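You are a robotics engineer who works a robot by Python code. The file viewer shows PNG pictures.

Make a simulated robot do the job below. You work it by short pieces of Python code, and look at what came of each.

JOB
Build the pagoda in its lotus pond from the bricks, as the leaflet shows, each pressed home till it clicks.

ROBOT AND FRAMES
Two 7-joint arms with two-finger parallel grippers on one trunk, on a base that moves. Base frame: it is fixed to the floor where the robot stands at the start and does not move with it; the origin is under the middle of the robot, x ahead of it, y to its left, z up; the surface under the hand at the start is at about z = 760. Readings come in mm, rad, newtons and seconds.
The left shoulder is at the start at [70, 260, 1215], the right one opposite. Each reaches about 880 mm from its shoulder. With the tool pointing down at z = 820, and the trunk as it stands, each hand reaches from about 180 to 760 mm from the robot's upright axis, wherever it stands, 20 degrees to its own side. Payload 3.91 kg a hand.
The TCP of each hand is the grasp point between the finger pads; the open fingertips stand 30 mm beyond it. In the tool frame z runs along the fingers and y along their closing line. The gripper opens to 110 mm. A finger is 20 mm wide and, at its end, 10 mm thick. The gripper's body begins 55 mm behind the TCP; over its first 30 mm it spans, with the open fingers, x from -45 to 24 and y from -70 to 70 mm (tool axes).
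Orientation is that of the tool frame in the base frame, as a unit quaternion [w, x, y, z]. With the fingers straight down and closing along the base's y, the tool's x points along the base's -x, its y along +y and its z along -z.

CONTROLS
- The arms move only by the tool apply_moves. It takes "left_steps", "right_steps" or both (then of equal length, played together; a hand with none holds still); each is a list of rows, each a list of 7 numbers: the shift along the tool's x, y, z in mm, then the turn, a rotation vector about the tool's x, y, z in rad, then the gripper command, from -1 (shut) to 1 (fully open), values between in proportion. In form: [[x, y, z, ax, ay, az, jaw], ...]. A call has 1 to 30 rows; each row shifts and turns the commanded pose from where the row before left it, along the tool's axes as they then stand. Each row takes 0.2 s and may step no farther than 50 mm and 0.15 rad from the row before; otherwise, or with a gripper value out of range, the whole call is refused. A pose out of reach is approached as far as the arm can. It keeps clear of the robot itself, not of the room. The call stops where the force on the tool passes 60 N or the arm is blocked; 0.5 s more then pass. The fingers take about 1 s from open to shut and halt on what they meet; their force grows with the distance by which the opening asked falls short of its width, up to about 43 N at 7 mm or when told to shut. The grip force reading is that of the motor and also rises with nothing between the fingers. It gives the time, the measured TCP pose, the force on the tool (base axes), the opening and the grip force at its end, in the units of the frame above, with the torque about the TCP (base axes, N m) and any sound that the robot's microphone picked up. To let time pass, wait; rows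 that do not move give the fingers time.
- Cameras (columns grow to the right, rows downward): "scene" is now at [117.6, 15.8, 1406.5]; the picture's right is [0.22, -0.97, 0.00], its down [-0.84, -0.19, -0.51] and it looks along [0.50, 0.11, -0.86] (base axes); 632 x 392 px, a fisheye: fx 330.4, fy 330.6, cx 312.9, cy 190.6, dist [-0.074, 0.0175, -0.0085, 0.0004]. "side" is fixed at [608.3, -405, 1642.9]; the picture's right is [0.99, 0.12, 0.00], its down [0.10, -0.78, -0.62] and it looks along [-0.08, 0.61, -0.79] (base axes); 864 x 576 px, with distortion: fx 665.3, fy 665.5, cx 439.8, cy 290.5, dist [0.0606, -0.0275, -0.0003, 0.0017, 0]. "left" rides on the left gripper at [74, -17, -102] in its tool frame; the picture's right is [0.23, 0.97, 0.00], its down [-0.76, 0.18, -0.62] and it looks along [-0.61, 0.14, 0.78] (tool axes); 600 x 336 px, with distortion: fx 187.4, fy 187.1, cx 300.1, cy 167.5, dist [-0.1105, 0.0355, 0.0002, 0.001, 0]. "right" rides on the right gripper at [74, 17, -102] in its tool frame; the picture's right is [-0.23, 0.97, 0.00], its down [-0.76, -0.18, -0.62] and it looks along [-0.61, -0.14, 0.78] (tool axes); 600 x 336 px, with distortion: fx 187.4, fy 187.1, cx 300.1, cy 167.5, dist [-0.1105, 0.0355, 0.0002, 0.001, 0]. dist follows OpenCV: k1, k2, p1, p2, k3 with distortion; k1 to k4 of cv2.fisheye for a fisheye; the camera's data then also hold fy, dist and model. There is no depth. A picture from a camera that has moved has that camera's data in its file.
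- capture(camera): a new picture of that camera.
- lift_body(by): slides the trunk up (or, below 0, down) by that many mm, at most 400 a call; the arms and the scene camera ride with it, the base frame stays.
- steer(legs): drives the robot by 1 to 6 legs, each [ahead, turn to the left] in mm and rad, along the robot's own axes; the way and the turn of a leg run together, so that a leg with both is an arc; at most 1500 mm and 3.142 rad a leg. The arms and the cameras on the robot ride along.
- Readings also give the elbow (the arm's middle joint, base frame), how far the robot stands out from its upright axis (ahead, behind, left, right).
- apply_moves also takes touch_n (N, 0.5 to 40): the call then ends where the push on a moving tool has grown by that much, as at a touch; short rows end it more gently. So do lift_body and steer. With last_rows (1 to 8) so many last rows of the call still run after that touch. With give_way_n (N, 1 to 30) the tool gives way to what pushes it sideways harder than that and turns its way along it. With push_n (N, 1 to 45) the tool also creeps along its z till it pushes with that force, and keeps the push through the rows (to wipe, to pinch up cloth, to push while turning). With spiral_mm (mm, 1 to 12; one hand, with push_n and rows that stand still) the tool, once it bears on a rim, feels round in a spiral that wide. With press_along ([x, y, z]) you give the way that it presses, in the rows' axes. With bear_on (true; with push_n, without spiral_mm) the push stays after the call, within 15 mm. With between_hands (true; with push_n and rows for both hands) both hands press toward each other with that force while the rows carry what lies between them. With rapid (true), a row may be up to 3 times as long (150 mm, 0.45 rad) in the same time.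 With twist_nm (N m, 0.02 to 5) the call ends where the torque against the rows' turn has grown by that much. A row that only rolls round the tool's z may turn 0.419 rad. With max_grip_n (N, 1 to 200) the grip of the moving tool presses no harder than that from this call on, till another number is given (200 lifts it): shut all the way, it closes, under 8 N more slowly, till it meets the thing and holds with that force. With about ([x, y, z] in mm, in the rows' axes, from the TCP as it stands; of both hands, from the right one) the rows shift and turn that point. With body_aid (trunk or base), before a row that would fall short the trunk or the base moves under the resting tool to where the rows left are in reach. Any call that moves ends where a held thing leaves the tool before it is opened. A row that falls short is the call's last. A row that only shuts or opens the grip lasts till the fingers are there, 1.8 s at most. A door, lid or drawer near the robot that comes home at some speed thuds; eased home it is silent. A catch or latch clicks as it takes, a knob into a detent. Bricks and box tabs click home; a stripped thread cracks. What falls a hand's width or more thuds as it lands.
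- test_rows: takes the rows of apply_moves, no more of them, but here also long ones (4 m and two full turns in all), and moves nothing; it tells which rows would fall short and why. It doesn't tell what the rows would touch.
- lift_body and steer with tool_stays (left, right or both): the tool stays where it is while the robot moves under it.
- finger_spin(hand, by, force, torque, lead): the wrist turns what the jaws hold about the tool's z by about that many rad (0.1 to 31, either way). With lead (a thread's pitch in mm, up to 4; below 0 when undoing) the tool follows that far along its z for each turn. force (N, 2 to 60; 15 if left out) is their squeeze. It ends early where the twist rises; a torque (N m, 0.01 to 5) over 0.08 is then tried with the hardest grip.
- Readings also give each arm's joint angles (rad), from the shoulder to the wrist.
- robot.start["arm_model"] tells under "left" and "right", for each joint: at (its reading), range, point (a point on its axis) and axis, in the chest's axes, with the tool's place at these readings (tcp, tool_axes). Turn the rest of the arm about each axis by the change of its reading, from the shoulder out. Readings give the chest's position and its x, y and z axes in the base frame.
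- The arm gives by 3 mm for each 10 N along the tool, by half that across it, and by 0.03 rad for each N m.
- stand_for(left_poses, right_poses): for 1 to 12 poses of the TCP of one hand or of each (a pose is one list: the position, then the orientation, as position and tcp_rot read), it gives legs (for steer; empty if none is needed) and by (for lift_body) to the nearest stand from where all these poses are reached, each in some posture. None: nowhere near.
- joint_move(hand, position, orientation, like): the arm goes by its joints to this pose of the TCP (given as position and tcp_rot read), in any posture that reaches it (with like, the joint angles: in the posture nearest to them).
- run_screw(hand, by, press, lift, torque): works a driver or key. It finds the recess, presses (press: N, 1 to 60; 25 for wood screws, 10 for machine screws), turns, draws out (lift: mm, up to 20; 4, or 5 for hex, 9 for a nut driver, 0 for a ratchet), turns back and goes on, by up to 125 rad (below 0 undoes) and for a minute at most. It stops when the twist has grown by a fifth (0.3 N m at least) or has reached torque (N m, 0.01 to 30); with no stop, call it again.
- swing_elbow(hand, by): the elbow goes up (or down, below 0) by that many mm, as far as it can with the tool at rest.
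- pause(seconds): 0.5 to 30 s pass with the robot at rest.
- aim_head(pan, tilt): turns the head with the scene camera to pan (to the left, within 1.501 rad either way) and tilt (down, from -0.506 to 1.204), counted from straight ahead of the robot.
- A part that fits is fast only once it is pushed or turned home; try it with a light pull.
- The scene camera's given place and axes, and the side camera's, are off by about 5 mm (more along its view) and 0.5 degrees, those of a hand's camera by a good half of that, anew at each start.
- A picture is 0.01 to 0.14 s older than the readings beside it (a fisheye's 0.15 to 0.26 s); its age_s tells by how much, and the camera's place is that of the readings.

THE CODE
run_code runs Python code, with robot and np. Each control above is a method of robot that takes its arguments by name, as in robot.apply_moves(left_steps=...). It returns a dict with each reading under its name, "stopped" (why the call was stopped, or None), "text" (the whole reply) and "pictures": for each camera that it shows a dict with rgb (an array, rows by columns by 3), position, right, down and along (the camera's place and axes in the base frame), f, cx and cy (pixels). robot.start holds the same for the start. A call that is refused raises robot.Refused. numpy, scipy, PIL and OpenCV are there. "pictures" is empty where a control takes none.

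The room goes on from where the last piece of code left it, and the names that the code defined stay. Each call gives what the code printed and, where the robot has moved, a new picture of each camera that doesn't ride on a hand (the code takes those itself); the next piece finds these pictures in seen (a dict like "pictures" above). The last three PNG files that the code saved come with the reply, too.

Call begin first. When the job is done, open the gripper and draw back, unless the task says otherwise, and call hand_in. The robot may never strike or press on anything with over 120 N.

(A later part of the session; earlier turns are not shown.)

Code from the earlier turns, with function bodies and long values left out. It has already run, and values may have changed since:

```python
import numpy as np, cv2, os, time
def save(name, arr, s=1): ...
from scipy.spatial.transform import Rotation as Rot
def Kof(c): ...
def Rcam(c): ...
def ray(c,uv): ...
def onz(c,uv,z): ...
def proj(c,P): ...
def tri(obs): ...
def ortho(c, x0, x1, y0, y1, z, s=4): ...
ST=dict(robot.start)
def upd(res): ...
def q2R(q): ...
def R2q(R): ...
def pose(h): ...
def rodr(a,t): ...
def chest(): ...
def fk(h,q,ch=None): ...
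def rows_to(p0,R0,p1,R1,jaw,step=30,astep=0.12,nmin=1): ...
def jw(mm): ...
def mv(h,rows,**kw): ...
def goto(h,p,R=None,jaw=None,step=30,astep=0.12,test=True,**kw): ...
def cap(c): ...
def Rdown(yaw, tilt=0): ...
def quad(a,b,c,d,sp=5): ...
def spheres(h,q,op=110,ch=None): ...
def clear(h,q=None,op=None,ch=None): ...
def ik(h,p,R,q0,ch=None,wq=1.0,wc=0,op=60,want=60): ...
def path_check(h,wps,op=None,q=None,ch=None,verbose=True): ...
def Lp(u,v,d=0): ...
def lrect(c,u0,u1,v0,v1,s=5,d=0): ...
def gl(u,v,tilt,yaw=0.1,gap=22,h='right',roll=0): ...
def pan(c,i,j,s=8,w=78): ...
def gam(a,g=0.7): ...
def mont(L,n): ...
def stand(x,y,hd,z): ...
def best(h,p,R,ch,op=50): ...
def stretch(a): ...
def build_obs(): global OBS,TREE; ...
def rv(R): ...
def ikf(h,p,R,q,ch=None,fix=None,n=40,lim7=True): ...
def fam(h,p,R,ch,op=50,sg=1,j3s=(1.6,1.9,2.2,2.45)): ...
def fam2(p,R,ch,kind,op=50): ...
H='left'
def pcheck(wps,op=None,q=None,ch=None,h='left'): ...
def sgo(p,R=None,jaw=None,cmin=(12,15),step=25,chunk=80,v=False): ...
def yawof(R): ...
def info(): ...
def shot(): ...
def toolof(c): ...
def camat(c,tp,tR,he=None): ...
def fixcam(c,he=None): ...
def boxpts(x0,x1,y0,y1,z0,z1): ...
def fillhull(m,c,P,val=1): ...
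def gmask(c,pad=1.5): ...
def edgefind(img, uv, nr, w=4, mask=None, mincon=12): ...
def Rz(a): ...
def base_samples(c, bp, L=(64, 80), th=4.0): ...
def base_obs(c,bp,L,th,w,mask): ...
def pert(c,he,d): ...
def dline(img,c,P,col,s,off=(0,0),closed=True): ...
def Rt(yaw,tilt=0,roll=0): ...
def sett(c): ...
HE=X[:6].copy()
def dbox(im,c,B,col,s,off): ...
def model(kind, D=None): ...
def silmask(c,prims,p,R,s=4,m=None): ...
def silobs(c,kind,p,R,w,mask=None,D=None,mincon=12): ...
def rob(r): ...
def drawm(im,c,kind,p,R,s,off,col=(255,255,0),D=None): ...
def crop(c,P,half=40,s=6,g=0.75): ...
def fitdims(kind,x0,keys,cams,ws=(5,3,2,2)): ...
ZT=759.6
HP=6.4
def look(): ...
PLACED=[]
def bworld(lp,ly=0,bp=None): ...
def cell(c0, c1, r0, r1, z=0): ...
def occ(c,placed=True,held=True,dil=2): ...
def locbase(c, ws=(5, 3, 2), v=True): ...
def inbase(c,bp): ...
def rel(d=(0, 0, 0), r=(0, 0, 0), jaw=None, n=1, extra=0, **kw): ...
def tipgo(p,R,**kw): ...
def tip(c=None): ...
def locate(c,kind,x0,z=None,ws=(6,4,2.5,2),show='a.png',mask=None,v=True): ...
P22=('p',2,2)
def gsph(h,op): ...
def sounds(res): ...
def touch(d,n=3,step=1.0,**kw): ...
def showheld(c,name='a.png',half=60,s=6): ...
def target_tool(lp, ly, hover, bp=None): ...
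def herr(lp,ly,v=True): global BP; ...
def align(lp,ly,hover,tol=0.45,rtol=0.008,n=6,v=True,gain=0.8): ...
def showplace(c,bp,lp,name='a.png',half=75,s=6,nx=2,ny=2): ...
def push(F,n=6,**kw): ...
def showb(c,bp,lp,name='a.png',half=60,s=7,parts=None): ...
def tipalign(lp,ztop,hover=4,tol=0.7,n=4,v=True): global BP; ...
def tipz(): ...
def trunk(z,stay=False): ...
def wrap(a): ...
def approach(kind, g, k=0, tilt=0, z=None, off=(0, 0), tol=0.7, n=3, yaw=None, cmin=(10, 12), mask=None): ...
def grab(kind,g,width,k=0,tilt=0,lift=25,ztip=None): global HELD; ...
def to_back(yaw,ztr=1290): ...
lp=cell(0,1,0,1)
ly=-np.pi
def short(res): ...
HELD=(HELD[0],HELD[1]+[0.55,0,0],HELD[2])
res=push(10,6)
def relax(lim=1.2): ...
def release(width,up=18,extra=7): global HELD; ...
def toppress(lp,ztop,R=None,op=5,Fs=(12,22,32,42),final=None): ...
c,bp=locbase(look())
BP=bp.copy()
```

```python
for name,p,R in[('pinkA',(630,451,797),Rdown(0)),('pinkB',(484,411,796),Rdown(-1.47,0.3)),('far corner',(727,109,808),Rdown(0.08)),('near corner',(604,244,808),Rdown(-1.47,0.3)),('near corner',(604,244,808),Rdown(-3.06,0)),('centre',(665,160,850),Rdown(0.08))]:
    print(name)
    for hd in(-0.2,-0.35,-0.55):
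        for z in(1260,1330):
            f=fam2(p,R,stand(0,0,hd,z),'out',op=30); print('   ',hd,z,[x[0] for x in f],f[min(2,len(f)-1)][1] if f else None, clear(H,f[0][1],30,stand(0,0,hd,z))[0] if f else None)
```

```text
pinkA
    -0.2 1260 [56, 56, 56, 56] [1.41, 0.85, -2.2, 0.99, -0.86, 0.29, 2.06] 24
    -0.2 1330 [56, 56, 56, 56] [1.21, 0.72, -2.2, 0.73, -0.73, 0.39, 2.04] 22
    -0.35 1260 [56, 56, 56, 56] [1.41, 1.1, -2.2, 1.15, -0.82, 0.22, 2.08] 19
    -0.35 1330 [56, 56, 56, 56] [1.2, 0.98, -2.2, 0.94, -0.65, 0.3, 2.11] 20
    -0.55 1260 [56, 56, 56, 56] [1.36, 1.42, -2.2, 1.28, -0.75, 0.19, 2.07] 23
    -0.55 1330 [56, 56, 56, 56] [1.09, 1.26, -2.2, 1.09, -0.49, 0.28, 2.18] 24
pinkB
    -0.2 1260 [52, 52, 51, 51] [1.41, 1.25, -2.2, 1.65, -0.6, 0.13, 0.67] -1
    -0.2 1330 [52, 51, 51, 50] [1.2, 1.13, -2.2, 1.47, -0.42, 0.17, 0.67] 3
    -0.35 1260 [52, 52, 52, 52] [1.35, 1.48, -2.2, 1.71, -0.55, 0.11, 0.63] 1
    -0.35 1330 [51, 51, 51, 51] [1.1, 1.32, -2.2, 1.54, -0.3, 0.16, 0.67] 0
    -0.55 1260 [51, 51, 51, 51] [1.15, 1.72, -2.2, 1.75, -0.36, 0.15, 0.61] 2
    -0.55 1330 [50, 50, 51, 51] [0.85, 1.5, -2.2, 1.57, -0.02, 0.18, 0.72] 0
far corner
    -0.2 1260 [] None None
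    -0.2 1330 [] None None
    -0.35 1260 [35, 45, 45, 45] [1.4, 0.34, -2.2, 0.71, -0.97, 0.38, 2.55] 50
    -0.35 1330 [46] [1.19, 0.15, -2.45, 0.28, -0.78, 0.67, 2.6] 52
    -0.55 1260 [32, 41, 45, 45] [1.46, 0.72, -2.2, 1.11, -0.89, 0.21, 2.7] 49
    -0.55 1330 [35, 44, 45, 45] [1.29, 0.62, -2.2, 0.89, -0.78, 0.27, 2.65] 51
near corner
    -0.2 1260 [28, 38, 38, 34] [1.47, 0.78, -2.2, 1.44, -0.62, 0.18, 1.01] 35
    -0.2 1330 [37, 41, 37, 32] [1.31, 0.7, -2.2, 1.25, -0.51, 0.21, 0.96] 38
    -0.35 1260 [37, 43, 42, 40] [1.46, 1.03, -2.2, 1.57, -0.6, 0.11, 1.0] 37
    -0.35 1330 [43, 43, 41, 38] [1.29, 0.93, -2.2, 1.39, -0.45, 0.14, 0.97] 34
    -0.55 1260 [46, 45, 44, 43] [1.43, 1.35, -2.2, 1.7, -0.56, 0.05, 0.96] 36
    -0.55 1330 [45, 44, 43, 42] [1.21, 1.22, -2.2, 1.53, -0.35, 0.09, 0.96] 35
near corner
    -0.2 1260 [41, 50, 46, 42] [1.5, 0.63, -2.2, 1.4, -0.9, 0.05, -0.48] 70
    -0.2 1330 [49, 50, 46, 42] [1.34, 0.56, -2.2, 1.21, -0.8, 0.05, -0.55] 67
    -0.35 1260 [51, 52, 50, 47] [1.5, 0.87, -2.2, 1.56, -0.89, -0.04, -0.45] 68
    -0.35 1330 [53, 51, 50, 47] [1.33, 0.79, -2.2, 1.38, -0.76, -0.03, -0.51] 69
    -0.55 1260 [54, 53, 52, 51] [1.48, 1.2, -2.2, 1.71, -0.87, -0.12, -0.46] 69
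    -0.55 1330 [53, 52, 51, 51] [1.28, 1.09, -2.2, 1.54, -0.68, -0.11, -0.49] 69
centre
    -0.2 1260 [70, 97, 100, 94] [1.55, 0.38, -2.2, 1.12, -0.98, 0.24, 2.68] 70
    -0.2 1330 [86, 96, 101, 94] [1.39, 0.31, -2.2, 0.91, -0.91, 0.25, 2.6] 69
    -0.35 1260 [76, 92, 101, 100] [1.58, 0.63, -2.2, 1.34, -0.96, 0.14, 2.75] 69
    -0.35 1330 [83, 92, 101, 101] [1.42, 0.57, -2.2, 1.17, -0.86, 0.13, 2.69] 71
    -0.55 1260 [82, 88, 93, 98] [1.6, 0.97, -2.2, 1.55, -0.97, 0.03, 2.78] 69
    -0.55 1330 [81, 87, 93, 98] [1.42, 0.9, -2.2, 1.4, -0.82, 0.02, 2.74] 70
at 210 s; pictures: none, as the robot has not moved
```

```python
sgo((640,260,880),Rdown(-3.06),jaw=jw(70),v=True)
sgo((600,420,890),Rdown(-3.06),v=True)
c1=look()
sgo((575,430,870),Rdown(-3.06,0.25),v=True)
c2=look()
save('a.png',c1['rgb'],2.5); save('b.png',c2['rgb'],2.5)
save('c.png',np.hstack([ortho(c,400,700,320,600,ZT+19,2.5) for c in(c1,c2)]))
```

```text
pos [641.8, 259.1, 881.2] yaw -3.060 clear (57, 99) q [1.5, 1.24, -2.02, 1.62, -1.05, -0.05, -0.57] F [0.3, -0.3, -0.2] op 70.3 chestz 1290.6
pos [599.4, 422.2, 890.1] yaw -3.062 clear (70, 85) q [1.48, 1.58, -2.0, 1.58, -1.04, -0.01, -0.95] F [-1.0, -0.2, -0.1] op 70.3 chestz 1290.6
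pos [575.8, 429.8, 869.2] yaw -3.052 clear (63, 93) q [1.4, 1.45, -2.05, 1.36, -1.14, 0.24, -1.02] F [-0.7, -0.9, -0.6] op 70.3 chestz 1290.4
at 215 s; pictures: scene, side, a.png, b.png, c.png
```

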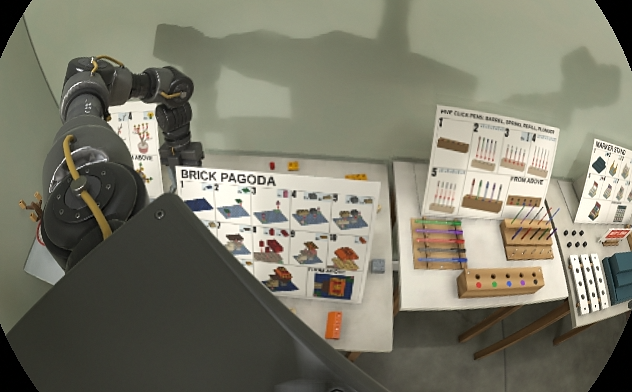

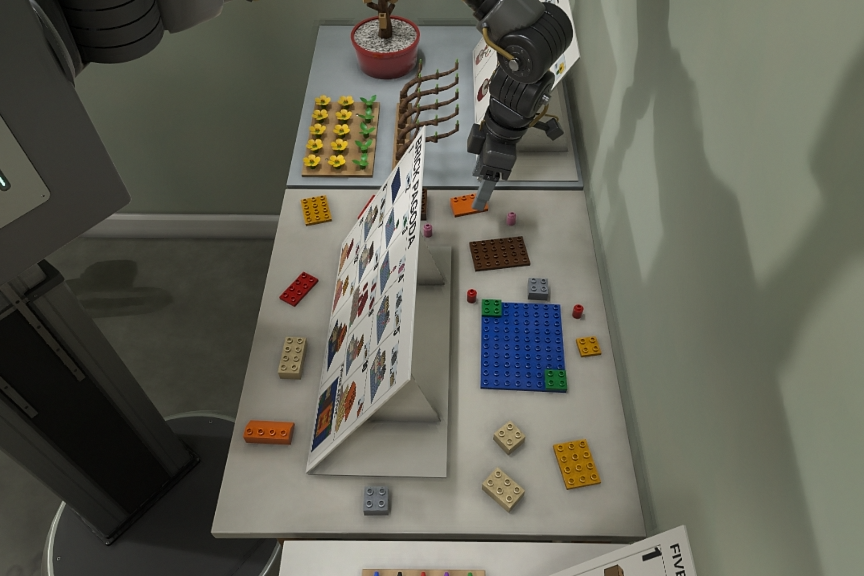

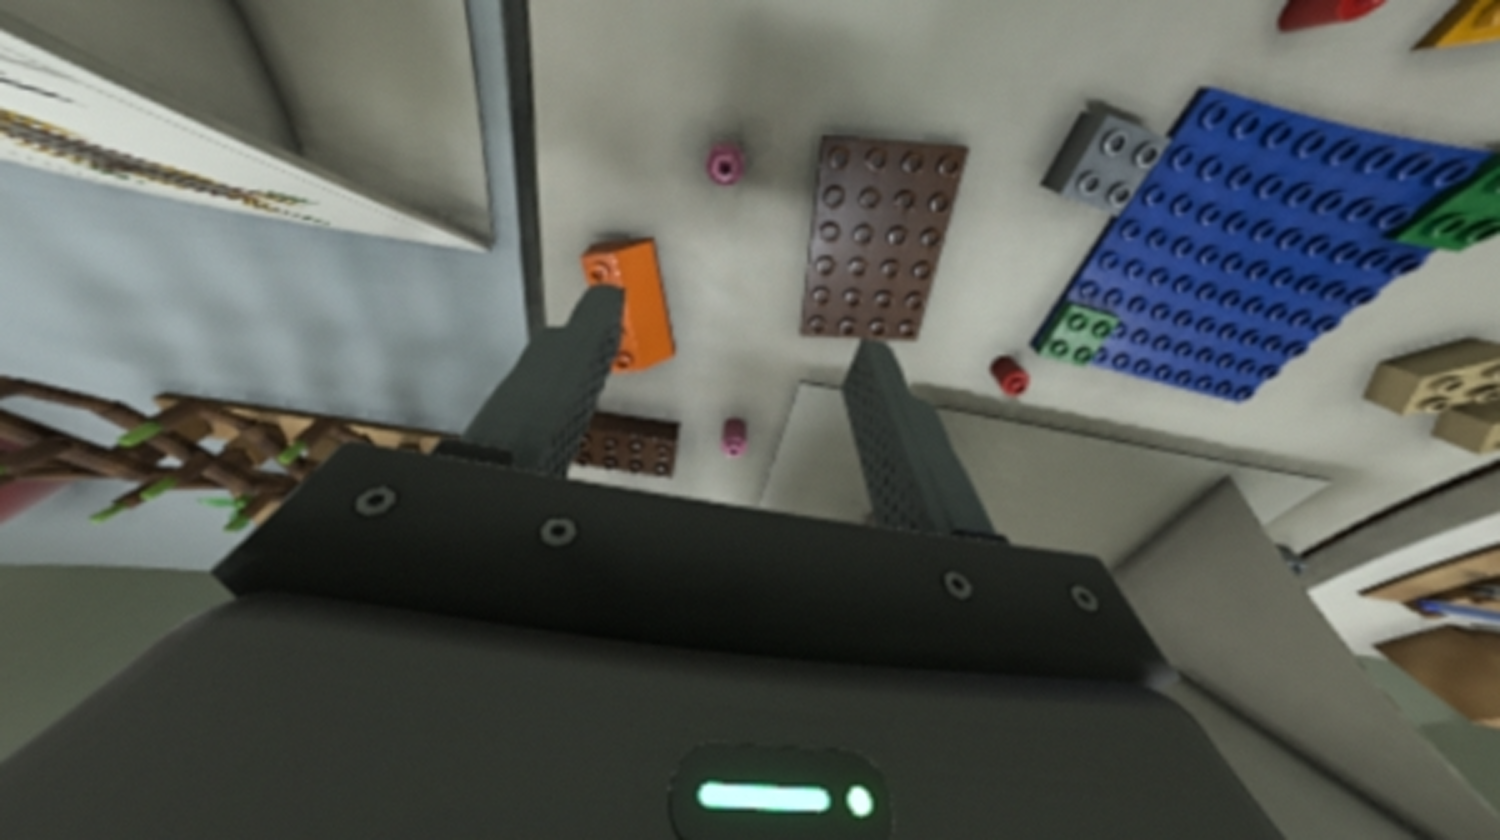

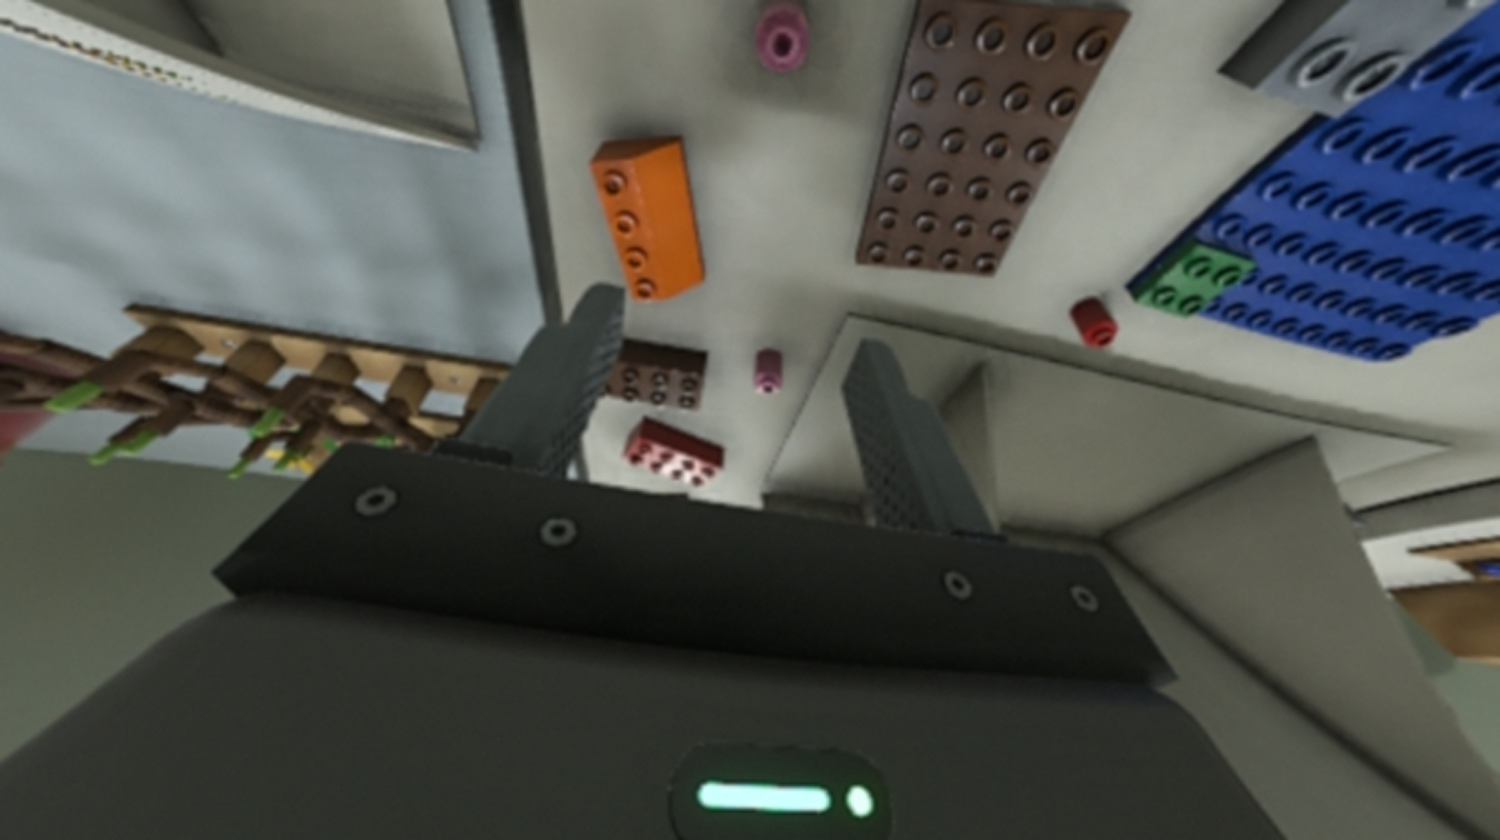

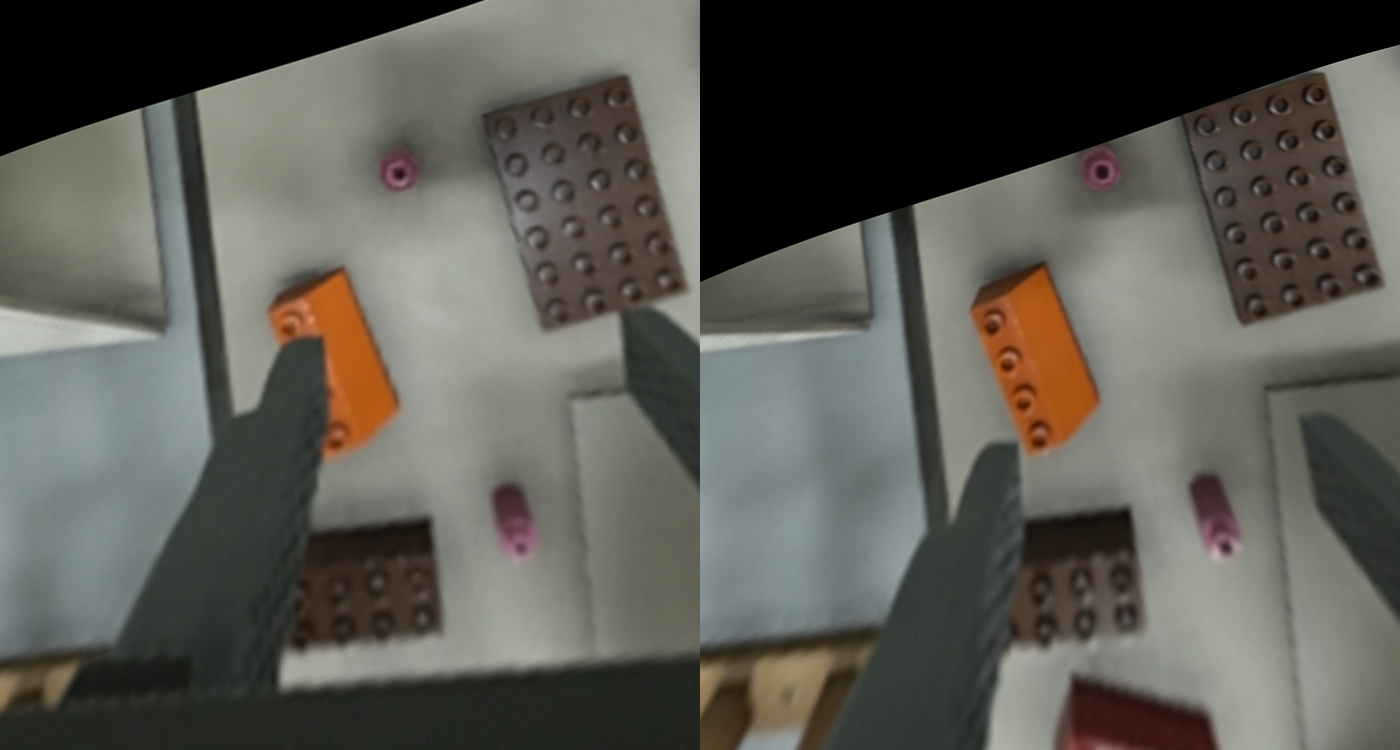

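```python
R1=('r',1,1); B24=('b',2,4); B22=('b',2,2); B23=('b',2,3); S24=('s',2,4); P46=('p',4,6); P34=('p',3,4); P24=('p',2,4)
G={}
G['pinkA']=locate(c1,R1,(631.6,440,0),show=None); G['pinkB']=locate(c2,R1,(489,391.5,0),show=None)
G['brown24']=locate(c2,B24,(461,457,0.1),show=None); G['slopeB']=locate(c2,S24,(556,466,0.37-np.pi/2),show='b.png'); G['brownplate']=locate(c2,P46,(618,362,0.28-np.pi/2),show='c.png')
XB=0.7
def grab(kind,g,width,k=0,tilt=0,lift=25,ztip=None,yaw=None):
    global HELD
    mv(H,[[0,0,0,0,0,0,jw(width+4)]]); res=mv(H,[[0,0,0,0,0,0,-1]]*3)
    print('opening',ST['left_opening'],'grip',ST['left_grasp_force'],'F',ST['left_ft_force'])
    cg=look()
    if ztip is not None: cg=pert(cg,HE,np.r_[0,0,0.5*(ZT+ztip-tip(cg)[2]),0,0,0])
    g=locate(cg,kind,g,ws=(4,2.5,2),show=None)
    if kind[0]=='r': g[2]=yawof(cg['tR'])-k*np.pi/2
    pt=cg['tR'].T@(np.r_[g[:2],ZT]-cg['tp']); Rt_=cg['tR'].T@Rz(g[2]); Rn=Rdown(k*np.pi/2,tilt).T
    dv=Rot.from_matrix(Rt_@Rn.T).as_rotvec(); print('in hand',pt.round(2),'rot dev',(dv*1000).round(1))
    HELD=(kind,pt*[1,0,1]+[XB,0,0],Rot.from_rotvec([0,dv[1],0]).as_matrix()@Rn)
    res=rel((0,0,lift),n=5); c=look()
    print('lifted: opening',ST['left_opening'],'F',ST['left_ft_force'],res['stopped'])
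    save('a.png',np.hstack([showheld(cg,None,70,5),showheld(c,None,70,5)]))
    return g
sgo((631,440,835),Rdown(-3.06),jaw=jw(32),v=True)
g,c=approach(R1,G['pinkA'],z=30,yaw=-3.06)
g,c=approach(R1,g,z=7,yaw=-3.06)
g=grab(R1,g,16)
```

```text
part [631.031, 440.668, 0.0] n 71 res 0.19
part [486.533, 391.817, 0.0] n 77 res 0.22
part [459.004, 454.956, 0.124] n 63 res 0.17
part [552.464, 465.797, -1.188] n 64 res 0.18
part [616.711, 360.173, -1.294] n 60 res 0.10
pos [630.8, 438.5, 835.9] yaw -3.060 clear (31, 77) q [1.31, 1.42, -2.09, 1.31, -0.81, 0.14, -0.98] F [0.4, 0.2, -0.2] op 32.4 chestz 1293.6
approach: part [632.702, 439.002, 0.0] tip [633.2 439.5 790.4]
approach: part [633.922, 439.709, -0.0] tip [633.6 439.6 765.7]
opening 13.9 grip 43.0 F [0.4, 0.3, 0.3]
part [633.22, 437.122, -0.0] n 10 res 0.35
in hand [ 0.19  2.47 36.11] rot dev [ 6.4 -2.5  0. ]
lifted: opening 13.9 F [0.4, 0.9, 0.4] None
at 222 s; pictures: scene, side, b.png, c.png, a.png
```

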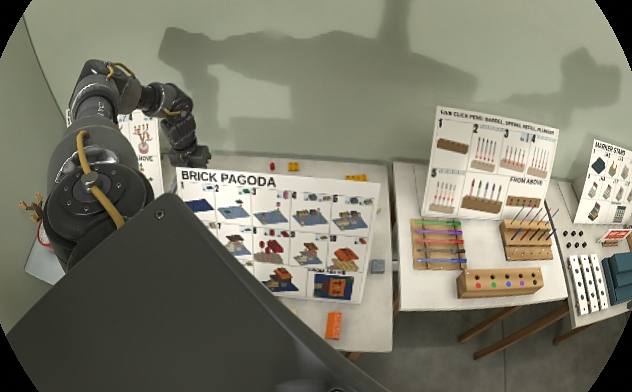

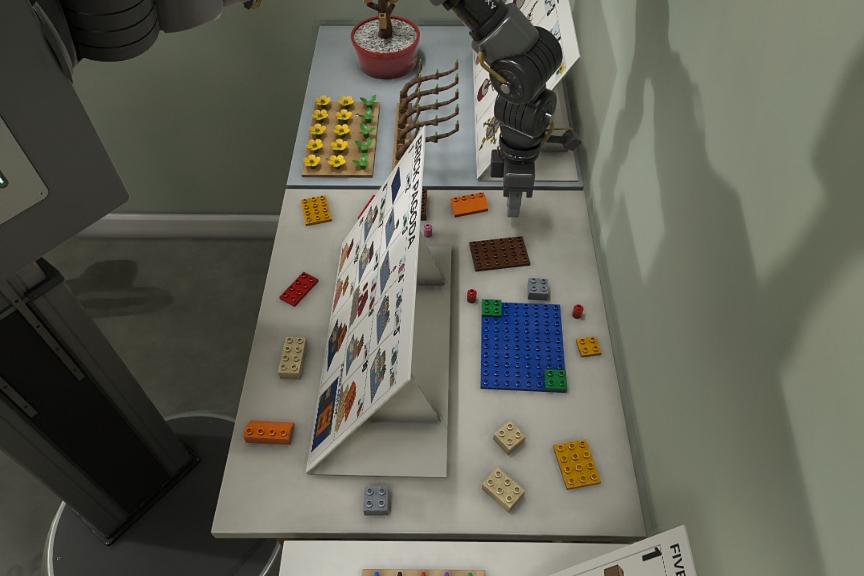

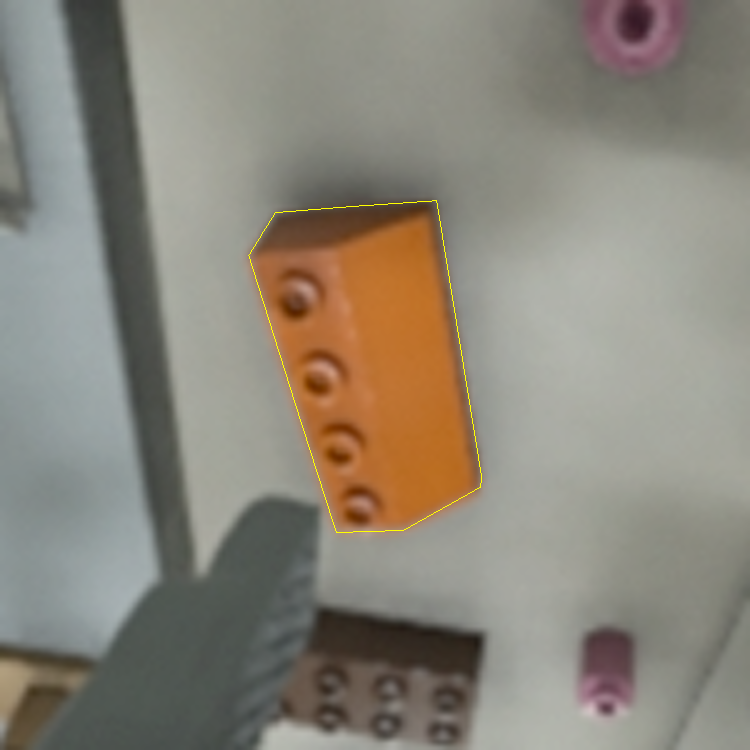

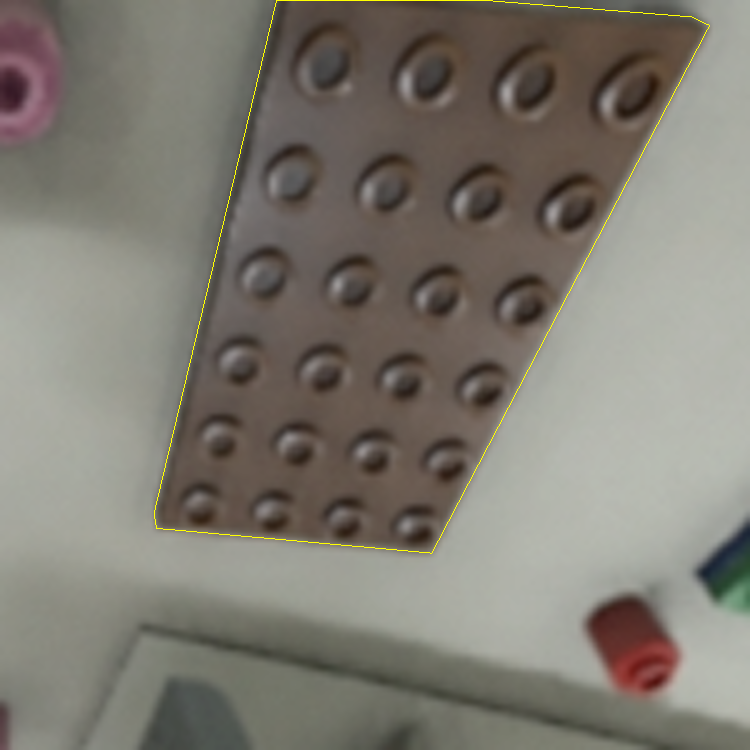

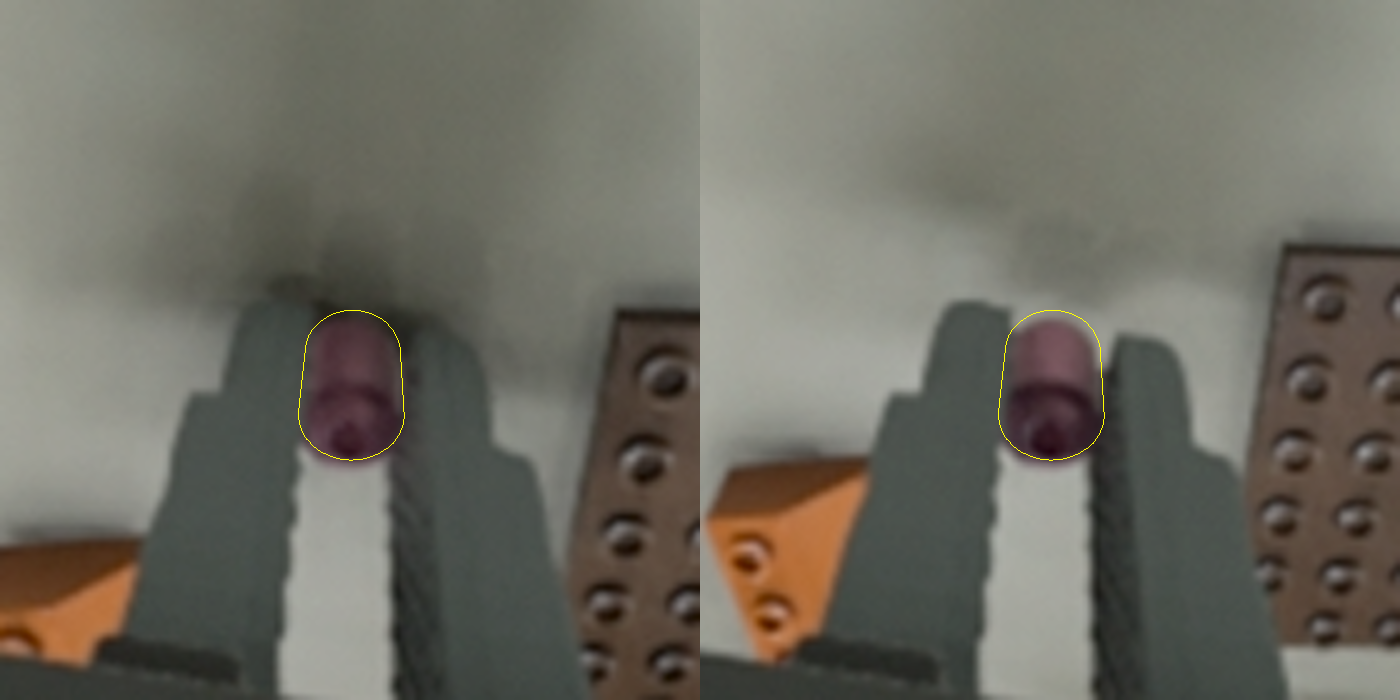

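```python
sgo((640,400,860),Rdown(-2.6)); sgo((665,230,860),Rdown(-1.5)); sgo((690,150,850),Rdown(0.08),v=True)
c,bp=locbase(look()); BP=bp.copy()
lp=cell(9,9,7,7,HP); ly=0
p,R=target_tool(lp,ly,9); sgo(p,R,v=True)
e,er,c,bp=align(lp,ly,6.5,tol=0.4); showplace(c,bp,lp);
```

```text
pos [691.5, 149.0, 851.2] yaw 0.082 clear (80, 59) q [1.23, 0.93, -1.62, 1.29, -1.2, -0.11, 2.54] F [0.0, 0.1, -0.8] op 13.9 chestz 1292.6
base [664.98 177.69] yaw 0.0781 dz -0.79 n [4, 8, 10, 10] res 0.10 sd [0.12 0.13]
pos [727.6, 109.1, 816.2] yaw 0.078 clear (48, 32) q [1.2, 0.73, -1.65, 0.93, -1.15, -0.02, 2.4] F [1.0, -0.6, -0.3] op 13.9 chestz 1292.6
base [665.67 176.55] yaw 0.0815 dz -1.12 n [14, 0, 11, 11] res 0.09 sd [0.15 0.09]
   err [-0.57 -0.3   7.26] rot mrad [-0.8  2.3 -3. ]
base [665.69 176.57] yaw 0.0824 dz -1.07 n [14, 0, 10, 11] res 0.11 sd [0.15 0.09]
   err [-0.54 -0.03  7.53] rot mrad [-2.3  0.8 -3.9]
base [665.28 176.24] yaw 0.0823 dz -1.17 n [14, 0, 10, 11] res 0.11 sd [0.15 0.1 ]
   err [-0.41  0.17  6.41] rot mrad [-3.2  1.4 -4.1]
base [664.43 176.44] yaw 0.0841 dz -1.20 n [14, 0, 10, 11] res 0.15 sd [0.16 0.09]
   err [-0.35  0.02  6.52] rot mrad [ 5.5  2.7 -5.6]
at 234 s; pictures: scene, side, a.png
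```

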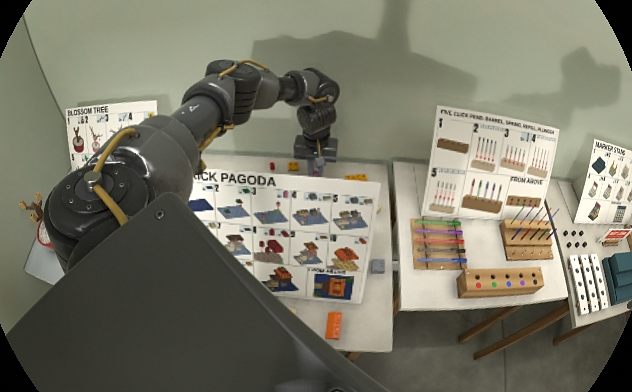

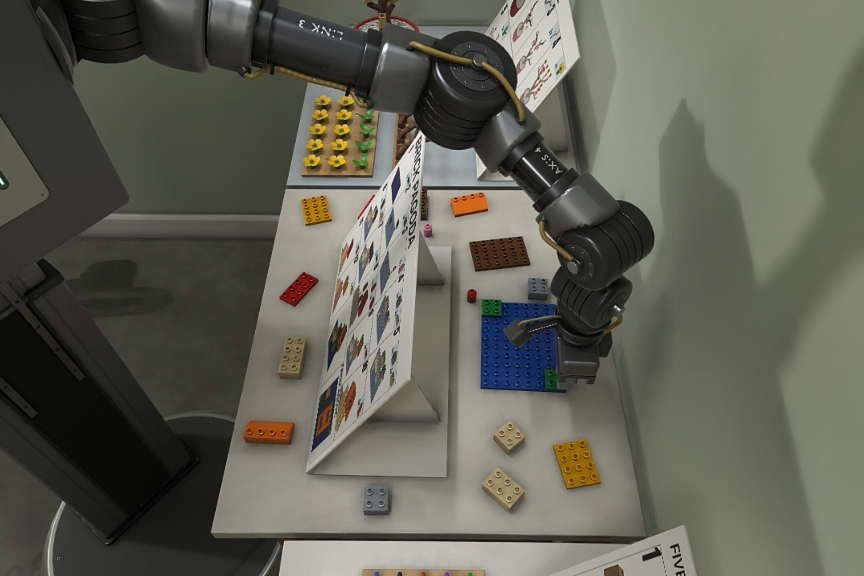

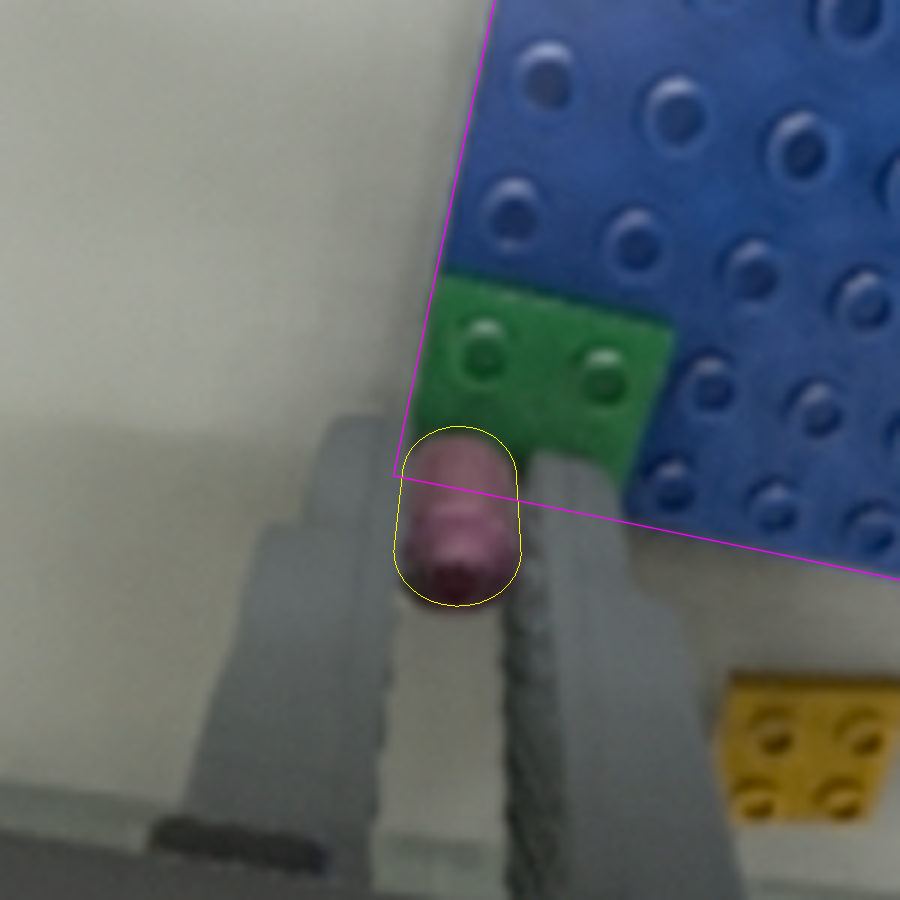

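```python
def seat(lp,ly,Fs=(10,18,28,40),after=None):
    res=touch(9,3,0.6); print('touch',short(res)); e,er,c,bp=herr(lp,ly,False); print('   err',e,(er*1000).round(1)); z0=e[2]
    ck='click' in res['text']
    for F in Fs:
        if ck: break
        res=push(F,7); e,er,c,bp=herr(lp,ly,False); ck='click' in res['text']
        print(F,short(res),'err',e,'tool',(c['tR'].T@e)[:2],(er*1000).round(1))
        if not ck and e[2]>2.7 and F>=10: print('not entering'); break
    if ck and after:
        res=push(after,6); e,er,c,bp=herr(lp,ly,False); print('after',short(res),'err',e,'tool',(c['tR'].T@e)[:2])
    showplace(c,bp,lp); return ck
ck=seat(lp,ly,after=20)
```

```text
touch F [0.2, 0.2, 0.0] T [0.0, 0.0, 0.04] [] stopped in row 8 (left hand): the force on the tool changed by as much as was asked; the c
   err [ 0.58 -0.13  3.93] [ 5.1  3.  -2.8]
10 F [0.1, 1.1, 8.8] T [0.02, 0.02, 0.01] []  err [ 0.56 -0.21  3.86] tool [-0.53 -0.23] [ 5.3  1.1 -3.3]
not entering
at 238 s; pictures: scene, side, a.png
```

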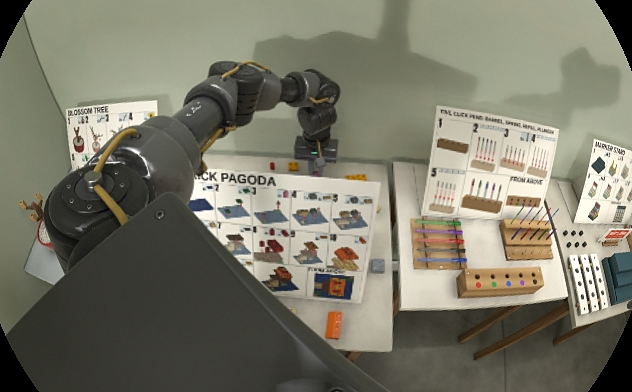

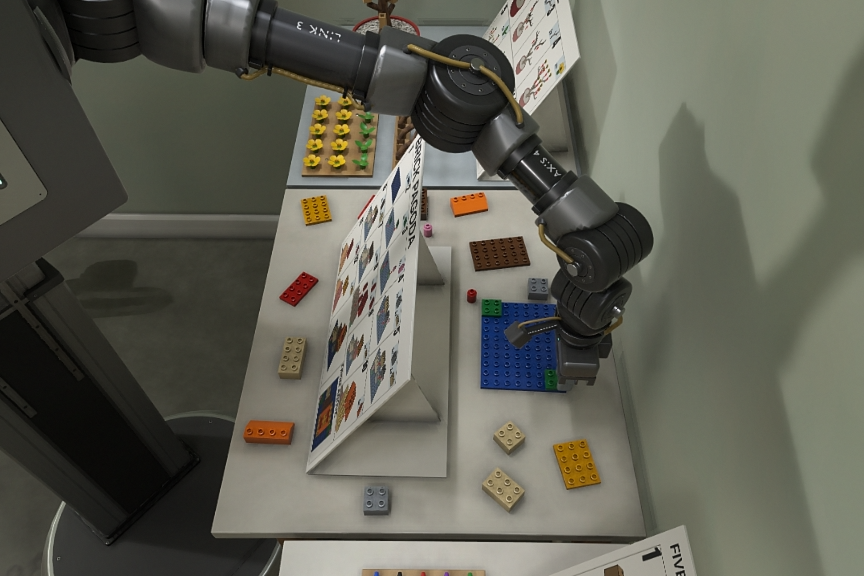

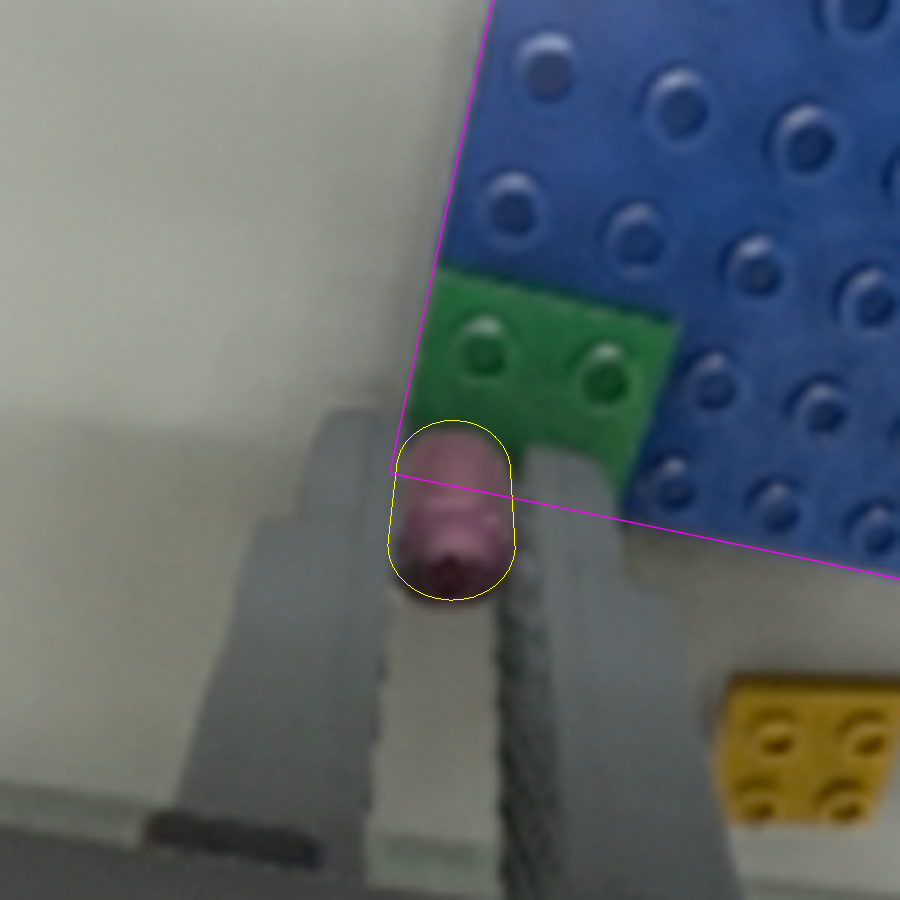

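```python
res=push(16,3,spiral_mm=2); print(sounds(res))
e,er,c,bp=herr(lp,ly); print((c['tR'].T@e)); showplace(c,bp,lp);
```

```text
['t: 254.7', 'left_position: [727.1, 107.7, 811.9]', 'left_ft_force: [2.1, 2.4, 8.8]', 'left_mean force: [-0.24, 0.18, 8.13]', 'left_ft_torque: [0.03, -0.1, -0.02]', 'left_opening: 13.9', 'left_grasp_force: 43.0', 'the left tool went since the first touch: [-0.1, -1.1, 0.0]']
base [667.92 175.47] yaw 0.0636 dz -0.01 n [12, 0, 11, 11] res 0.07 sd [0.16 0.09]
BASE MOVED [ 2.56 -1.25  0.   -0.02]
   err [-1.89  0.93  3.84] rot mrad [ 4.4 -2.8 -1.9]
[ 1.83  1.06 -3.83]
at 255 s; pictures: scene, side, a.png
```

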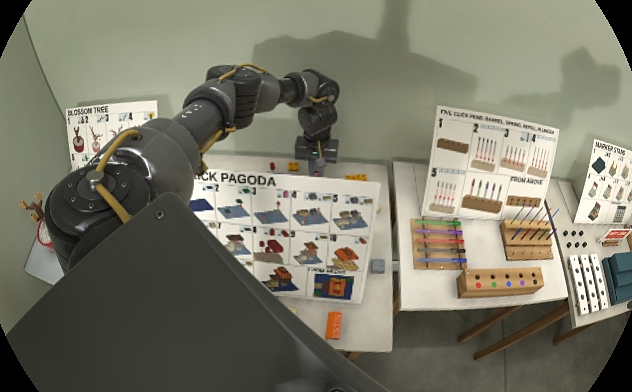

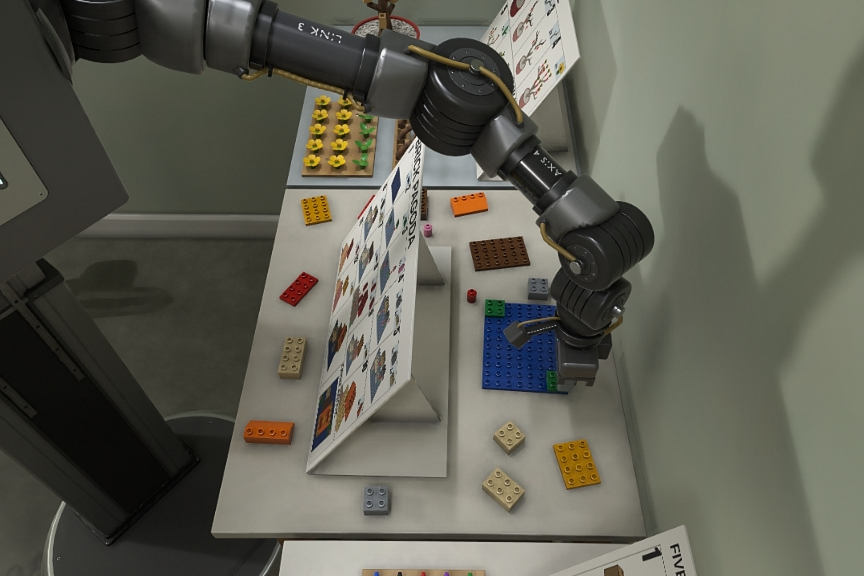

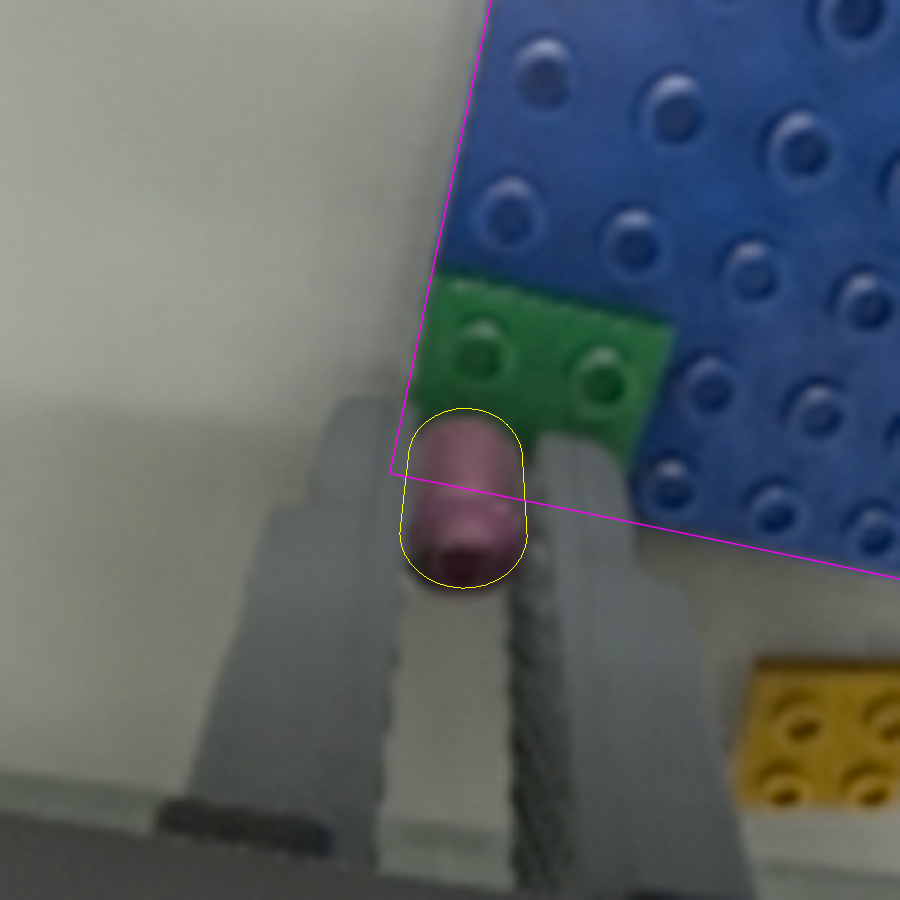

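```python
def fine(lp,ly,off=(0,0),tol=0.3,n=6,first=True,rtol=0.01):
    # hop and touch down until the offset at touch (less off, in tool axes) is small
    if first: res=touch(9,2.5,0.6)
    for i in range(n+1):
        e,er,c,bp=herr(lp,ly,False); o=c['tR']@np.r_[off,0]; d=-(e-o); d[2]=0
        if HELD[0][0]=='r': er[2]=0
        print('   touch err',e,'tool',(c['tR'].T@e)[:2],(er*1000).round(1))
        if (np.linalg.norm(d)<tol and abs(er[2])<rtol) or i==n or (e[2]<2.4 and np.linalg.norm(d)<1.5): break
        if np.linalg.norm(d)>6: raise RuntimeError('large error')
        r_=-er*0.8*(np.abs(er)>0.006); offv=c['tR']@HELD[1]
        rel(d*0.85-np.cross(r_,offv)+[0,0,3.0],r_,n=1,extra=1)
        res=touch(7,2.5,0.6)
        if 'click' in res['text']: print('click at touch')
    return e,er,c,bp
def seat(lp,ly,offs=((0,0),(0.6,0),(-0.6,0),(1.2,0),(-1.2,0)),Fs=(18,28,40),after=None,F0=9,first=True):
    ck=False
    for j,off in enumerate(offs):
        e,er,c,bp=fine(lp,ly,off,first=(first and j==0)); z0=e[2]
        res=push(F0,7); e,er,c,bp=herr(lp,ly,False); ck='click' in res['text']
        print('try',off,short(res),'err',e,'tool',(c['tR'].T@e)[:2])
        if ck or e[2]<2.6 or e[2]<z0-0.9: break
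        relax()
    else:
        print('not entering'); showplace(c,bp,lp); return False
    for F in Fs:
        if ck: break
        res=push(F,7); e,er,c,bp=herr(lp,ly,False); ck='click' in res['text']
        print(F,short(res),'err',e,'tool',(c['tR'].T@e)[:2],(er*1000).round(1))
    if ck and after:
        res=push(after,6); e,er,c,bp=herr(lp,ly,False); print('after',short(res),'err',e,'tool',(c['tR'].T@e)[:2])
    showplace(c,bp,lp); return ck
print(relax())
ck=seat(lp,ly,offs=((0.3,0),(0.9,0),(-0.3,0)),after=18,first=False)
```

```text
[0.02 0.7  0.69]
   touch err [-3.54  1.1   3.91] tool [3.44 1.38] [ 5.  -3.6  0. ]
   touch err [-0.85 -0.19  3.88] tool [ 0.86 -0.11] [ 4.  -2.8  0. ]
   touch err [-0.19  0.41  3.93] tool [0.15 0.44] [ 4.1 -2.5  0. ]
   touch err [-0.91 -0.27  3.82] tool [ 0.93 -0.18] [ 4.3 -2.4  0. ]
   touch err [-0.43 -0.25  3.92] tool [ 0.44 -0.2 ] [ 5.2 -4.   0. ]
try (0.3, 0) F [-1.9, 1.6, 8.2] T [-0.01, 0.03, 0.02] []  err [-0.31 -0.21  4.  ] tool [ 0.31 -0.18]
   touch err [-0.55  0.14  4.06] tool [0.53 0.19] [ 3.7 -3.4  0. ]
   touch err [-0.64 -0.34  4.11] tool [ 0.66 -0.28] [ 3.5 -3.3  0. ]
   touch err [-1.35 -0.29  2.74] tool [ 1.36 -0.18] [ 3.9 -3.   0. ]
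   touch err [-1.27 -0.34  2.49] tool [ 1.29 -0.23] [ 5.2 -2.7  0. ]
   touch err [-1.47 -0.37  2.72] tool [ 1.49 -0.25] [ 3.9 -2.9  0. ]
   touch err [-1.38 -0.32  2.81] tool [ 1.4  -0.21] [ 3.7 -3.1  0. ]
   touch err [-1.37 -0.34  2.6 ] tool [ 1.39 -0.23] [ 5. -3.  0.]
try (0.9, 0) F [-0.4, 0.7, 8.3] T [0.03, 0.02, 0.01] ['heard: click']  err [-1.31 -0.34 -0.41] tool [ 1.33 -0.24]
after F [-2.0, 2.2, 17.5] T [0.05, 0.0, 0.0] []  err [-1.22 -0.36 -0.44] tool [ 1.24 -0.27]
at 291 s; pictures: scene, side, a.png
```

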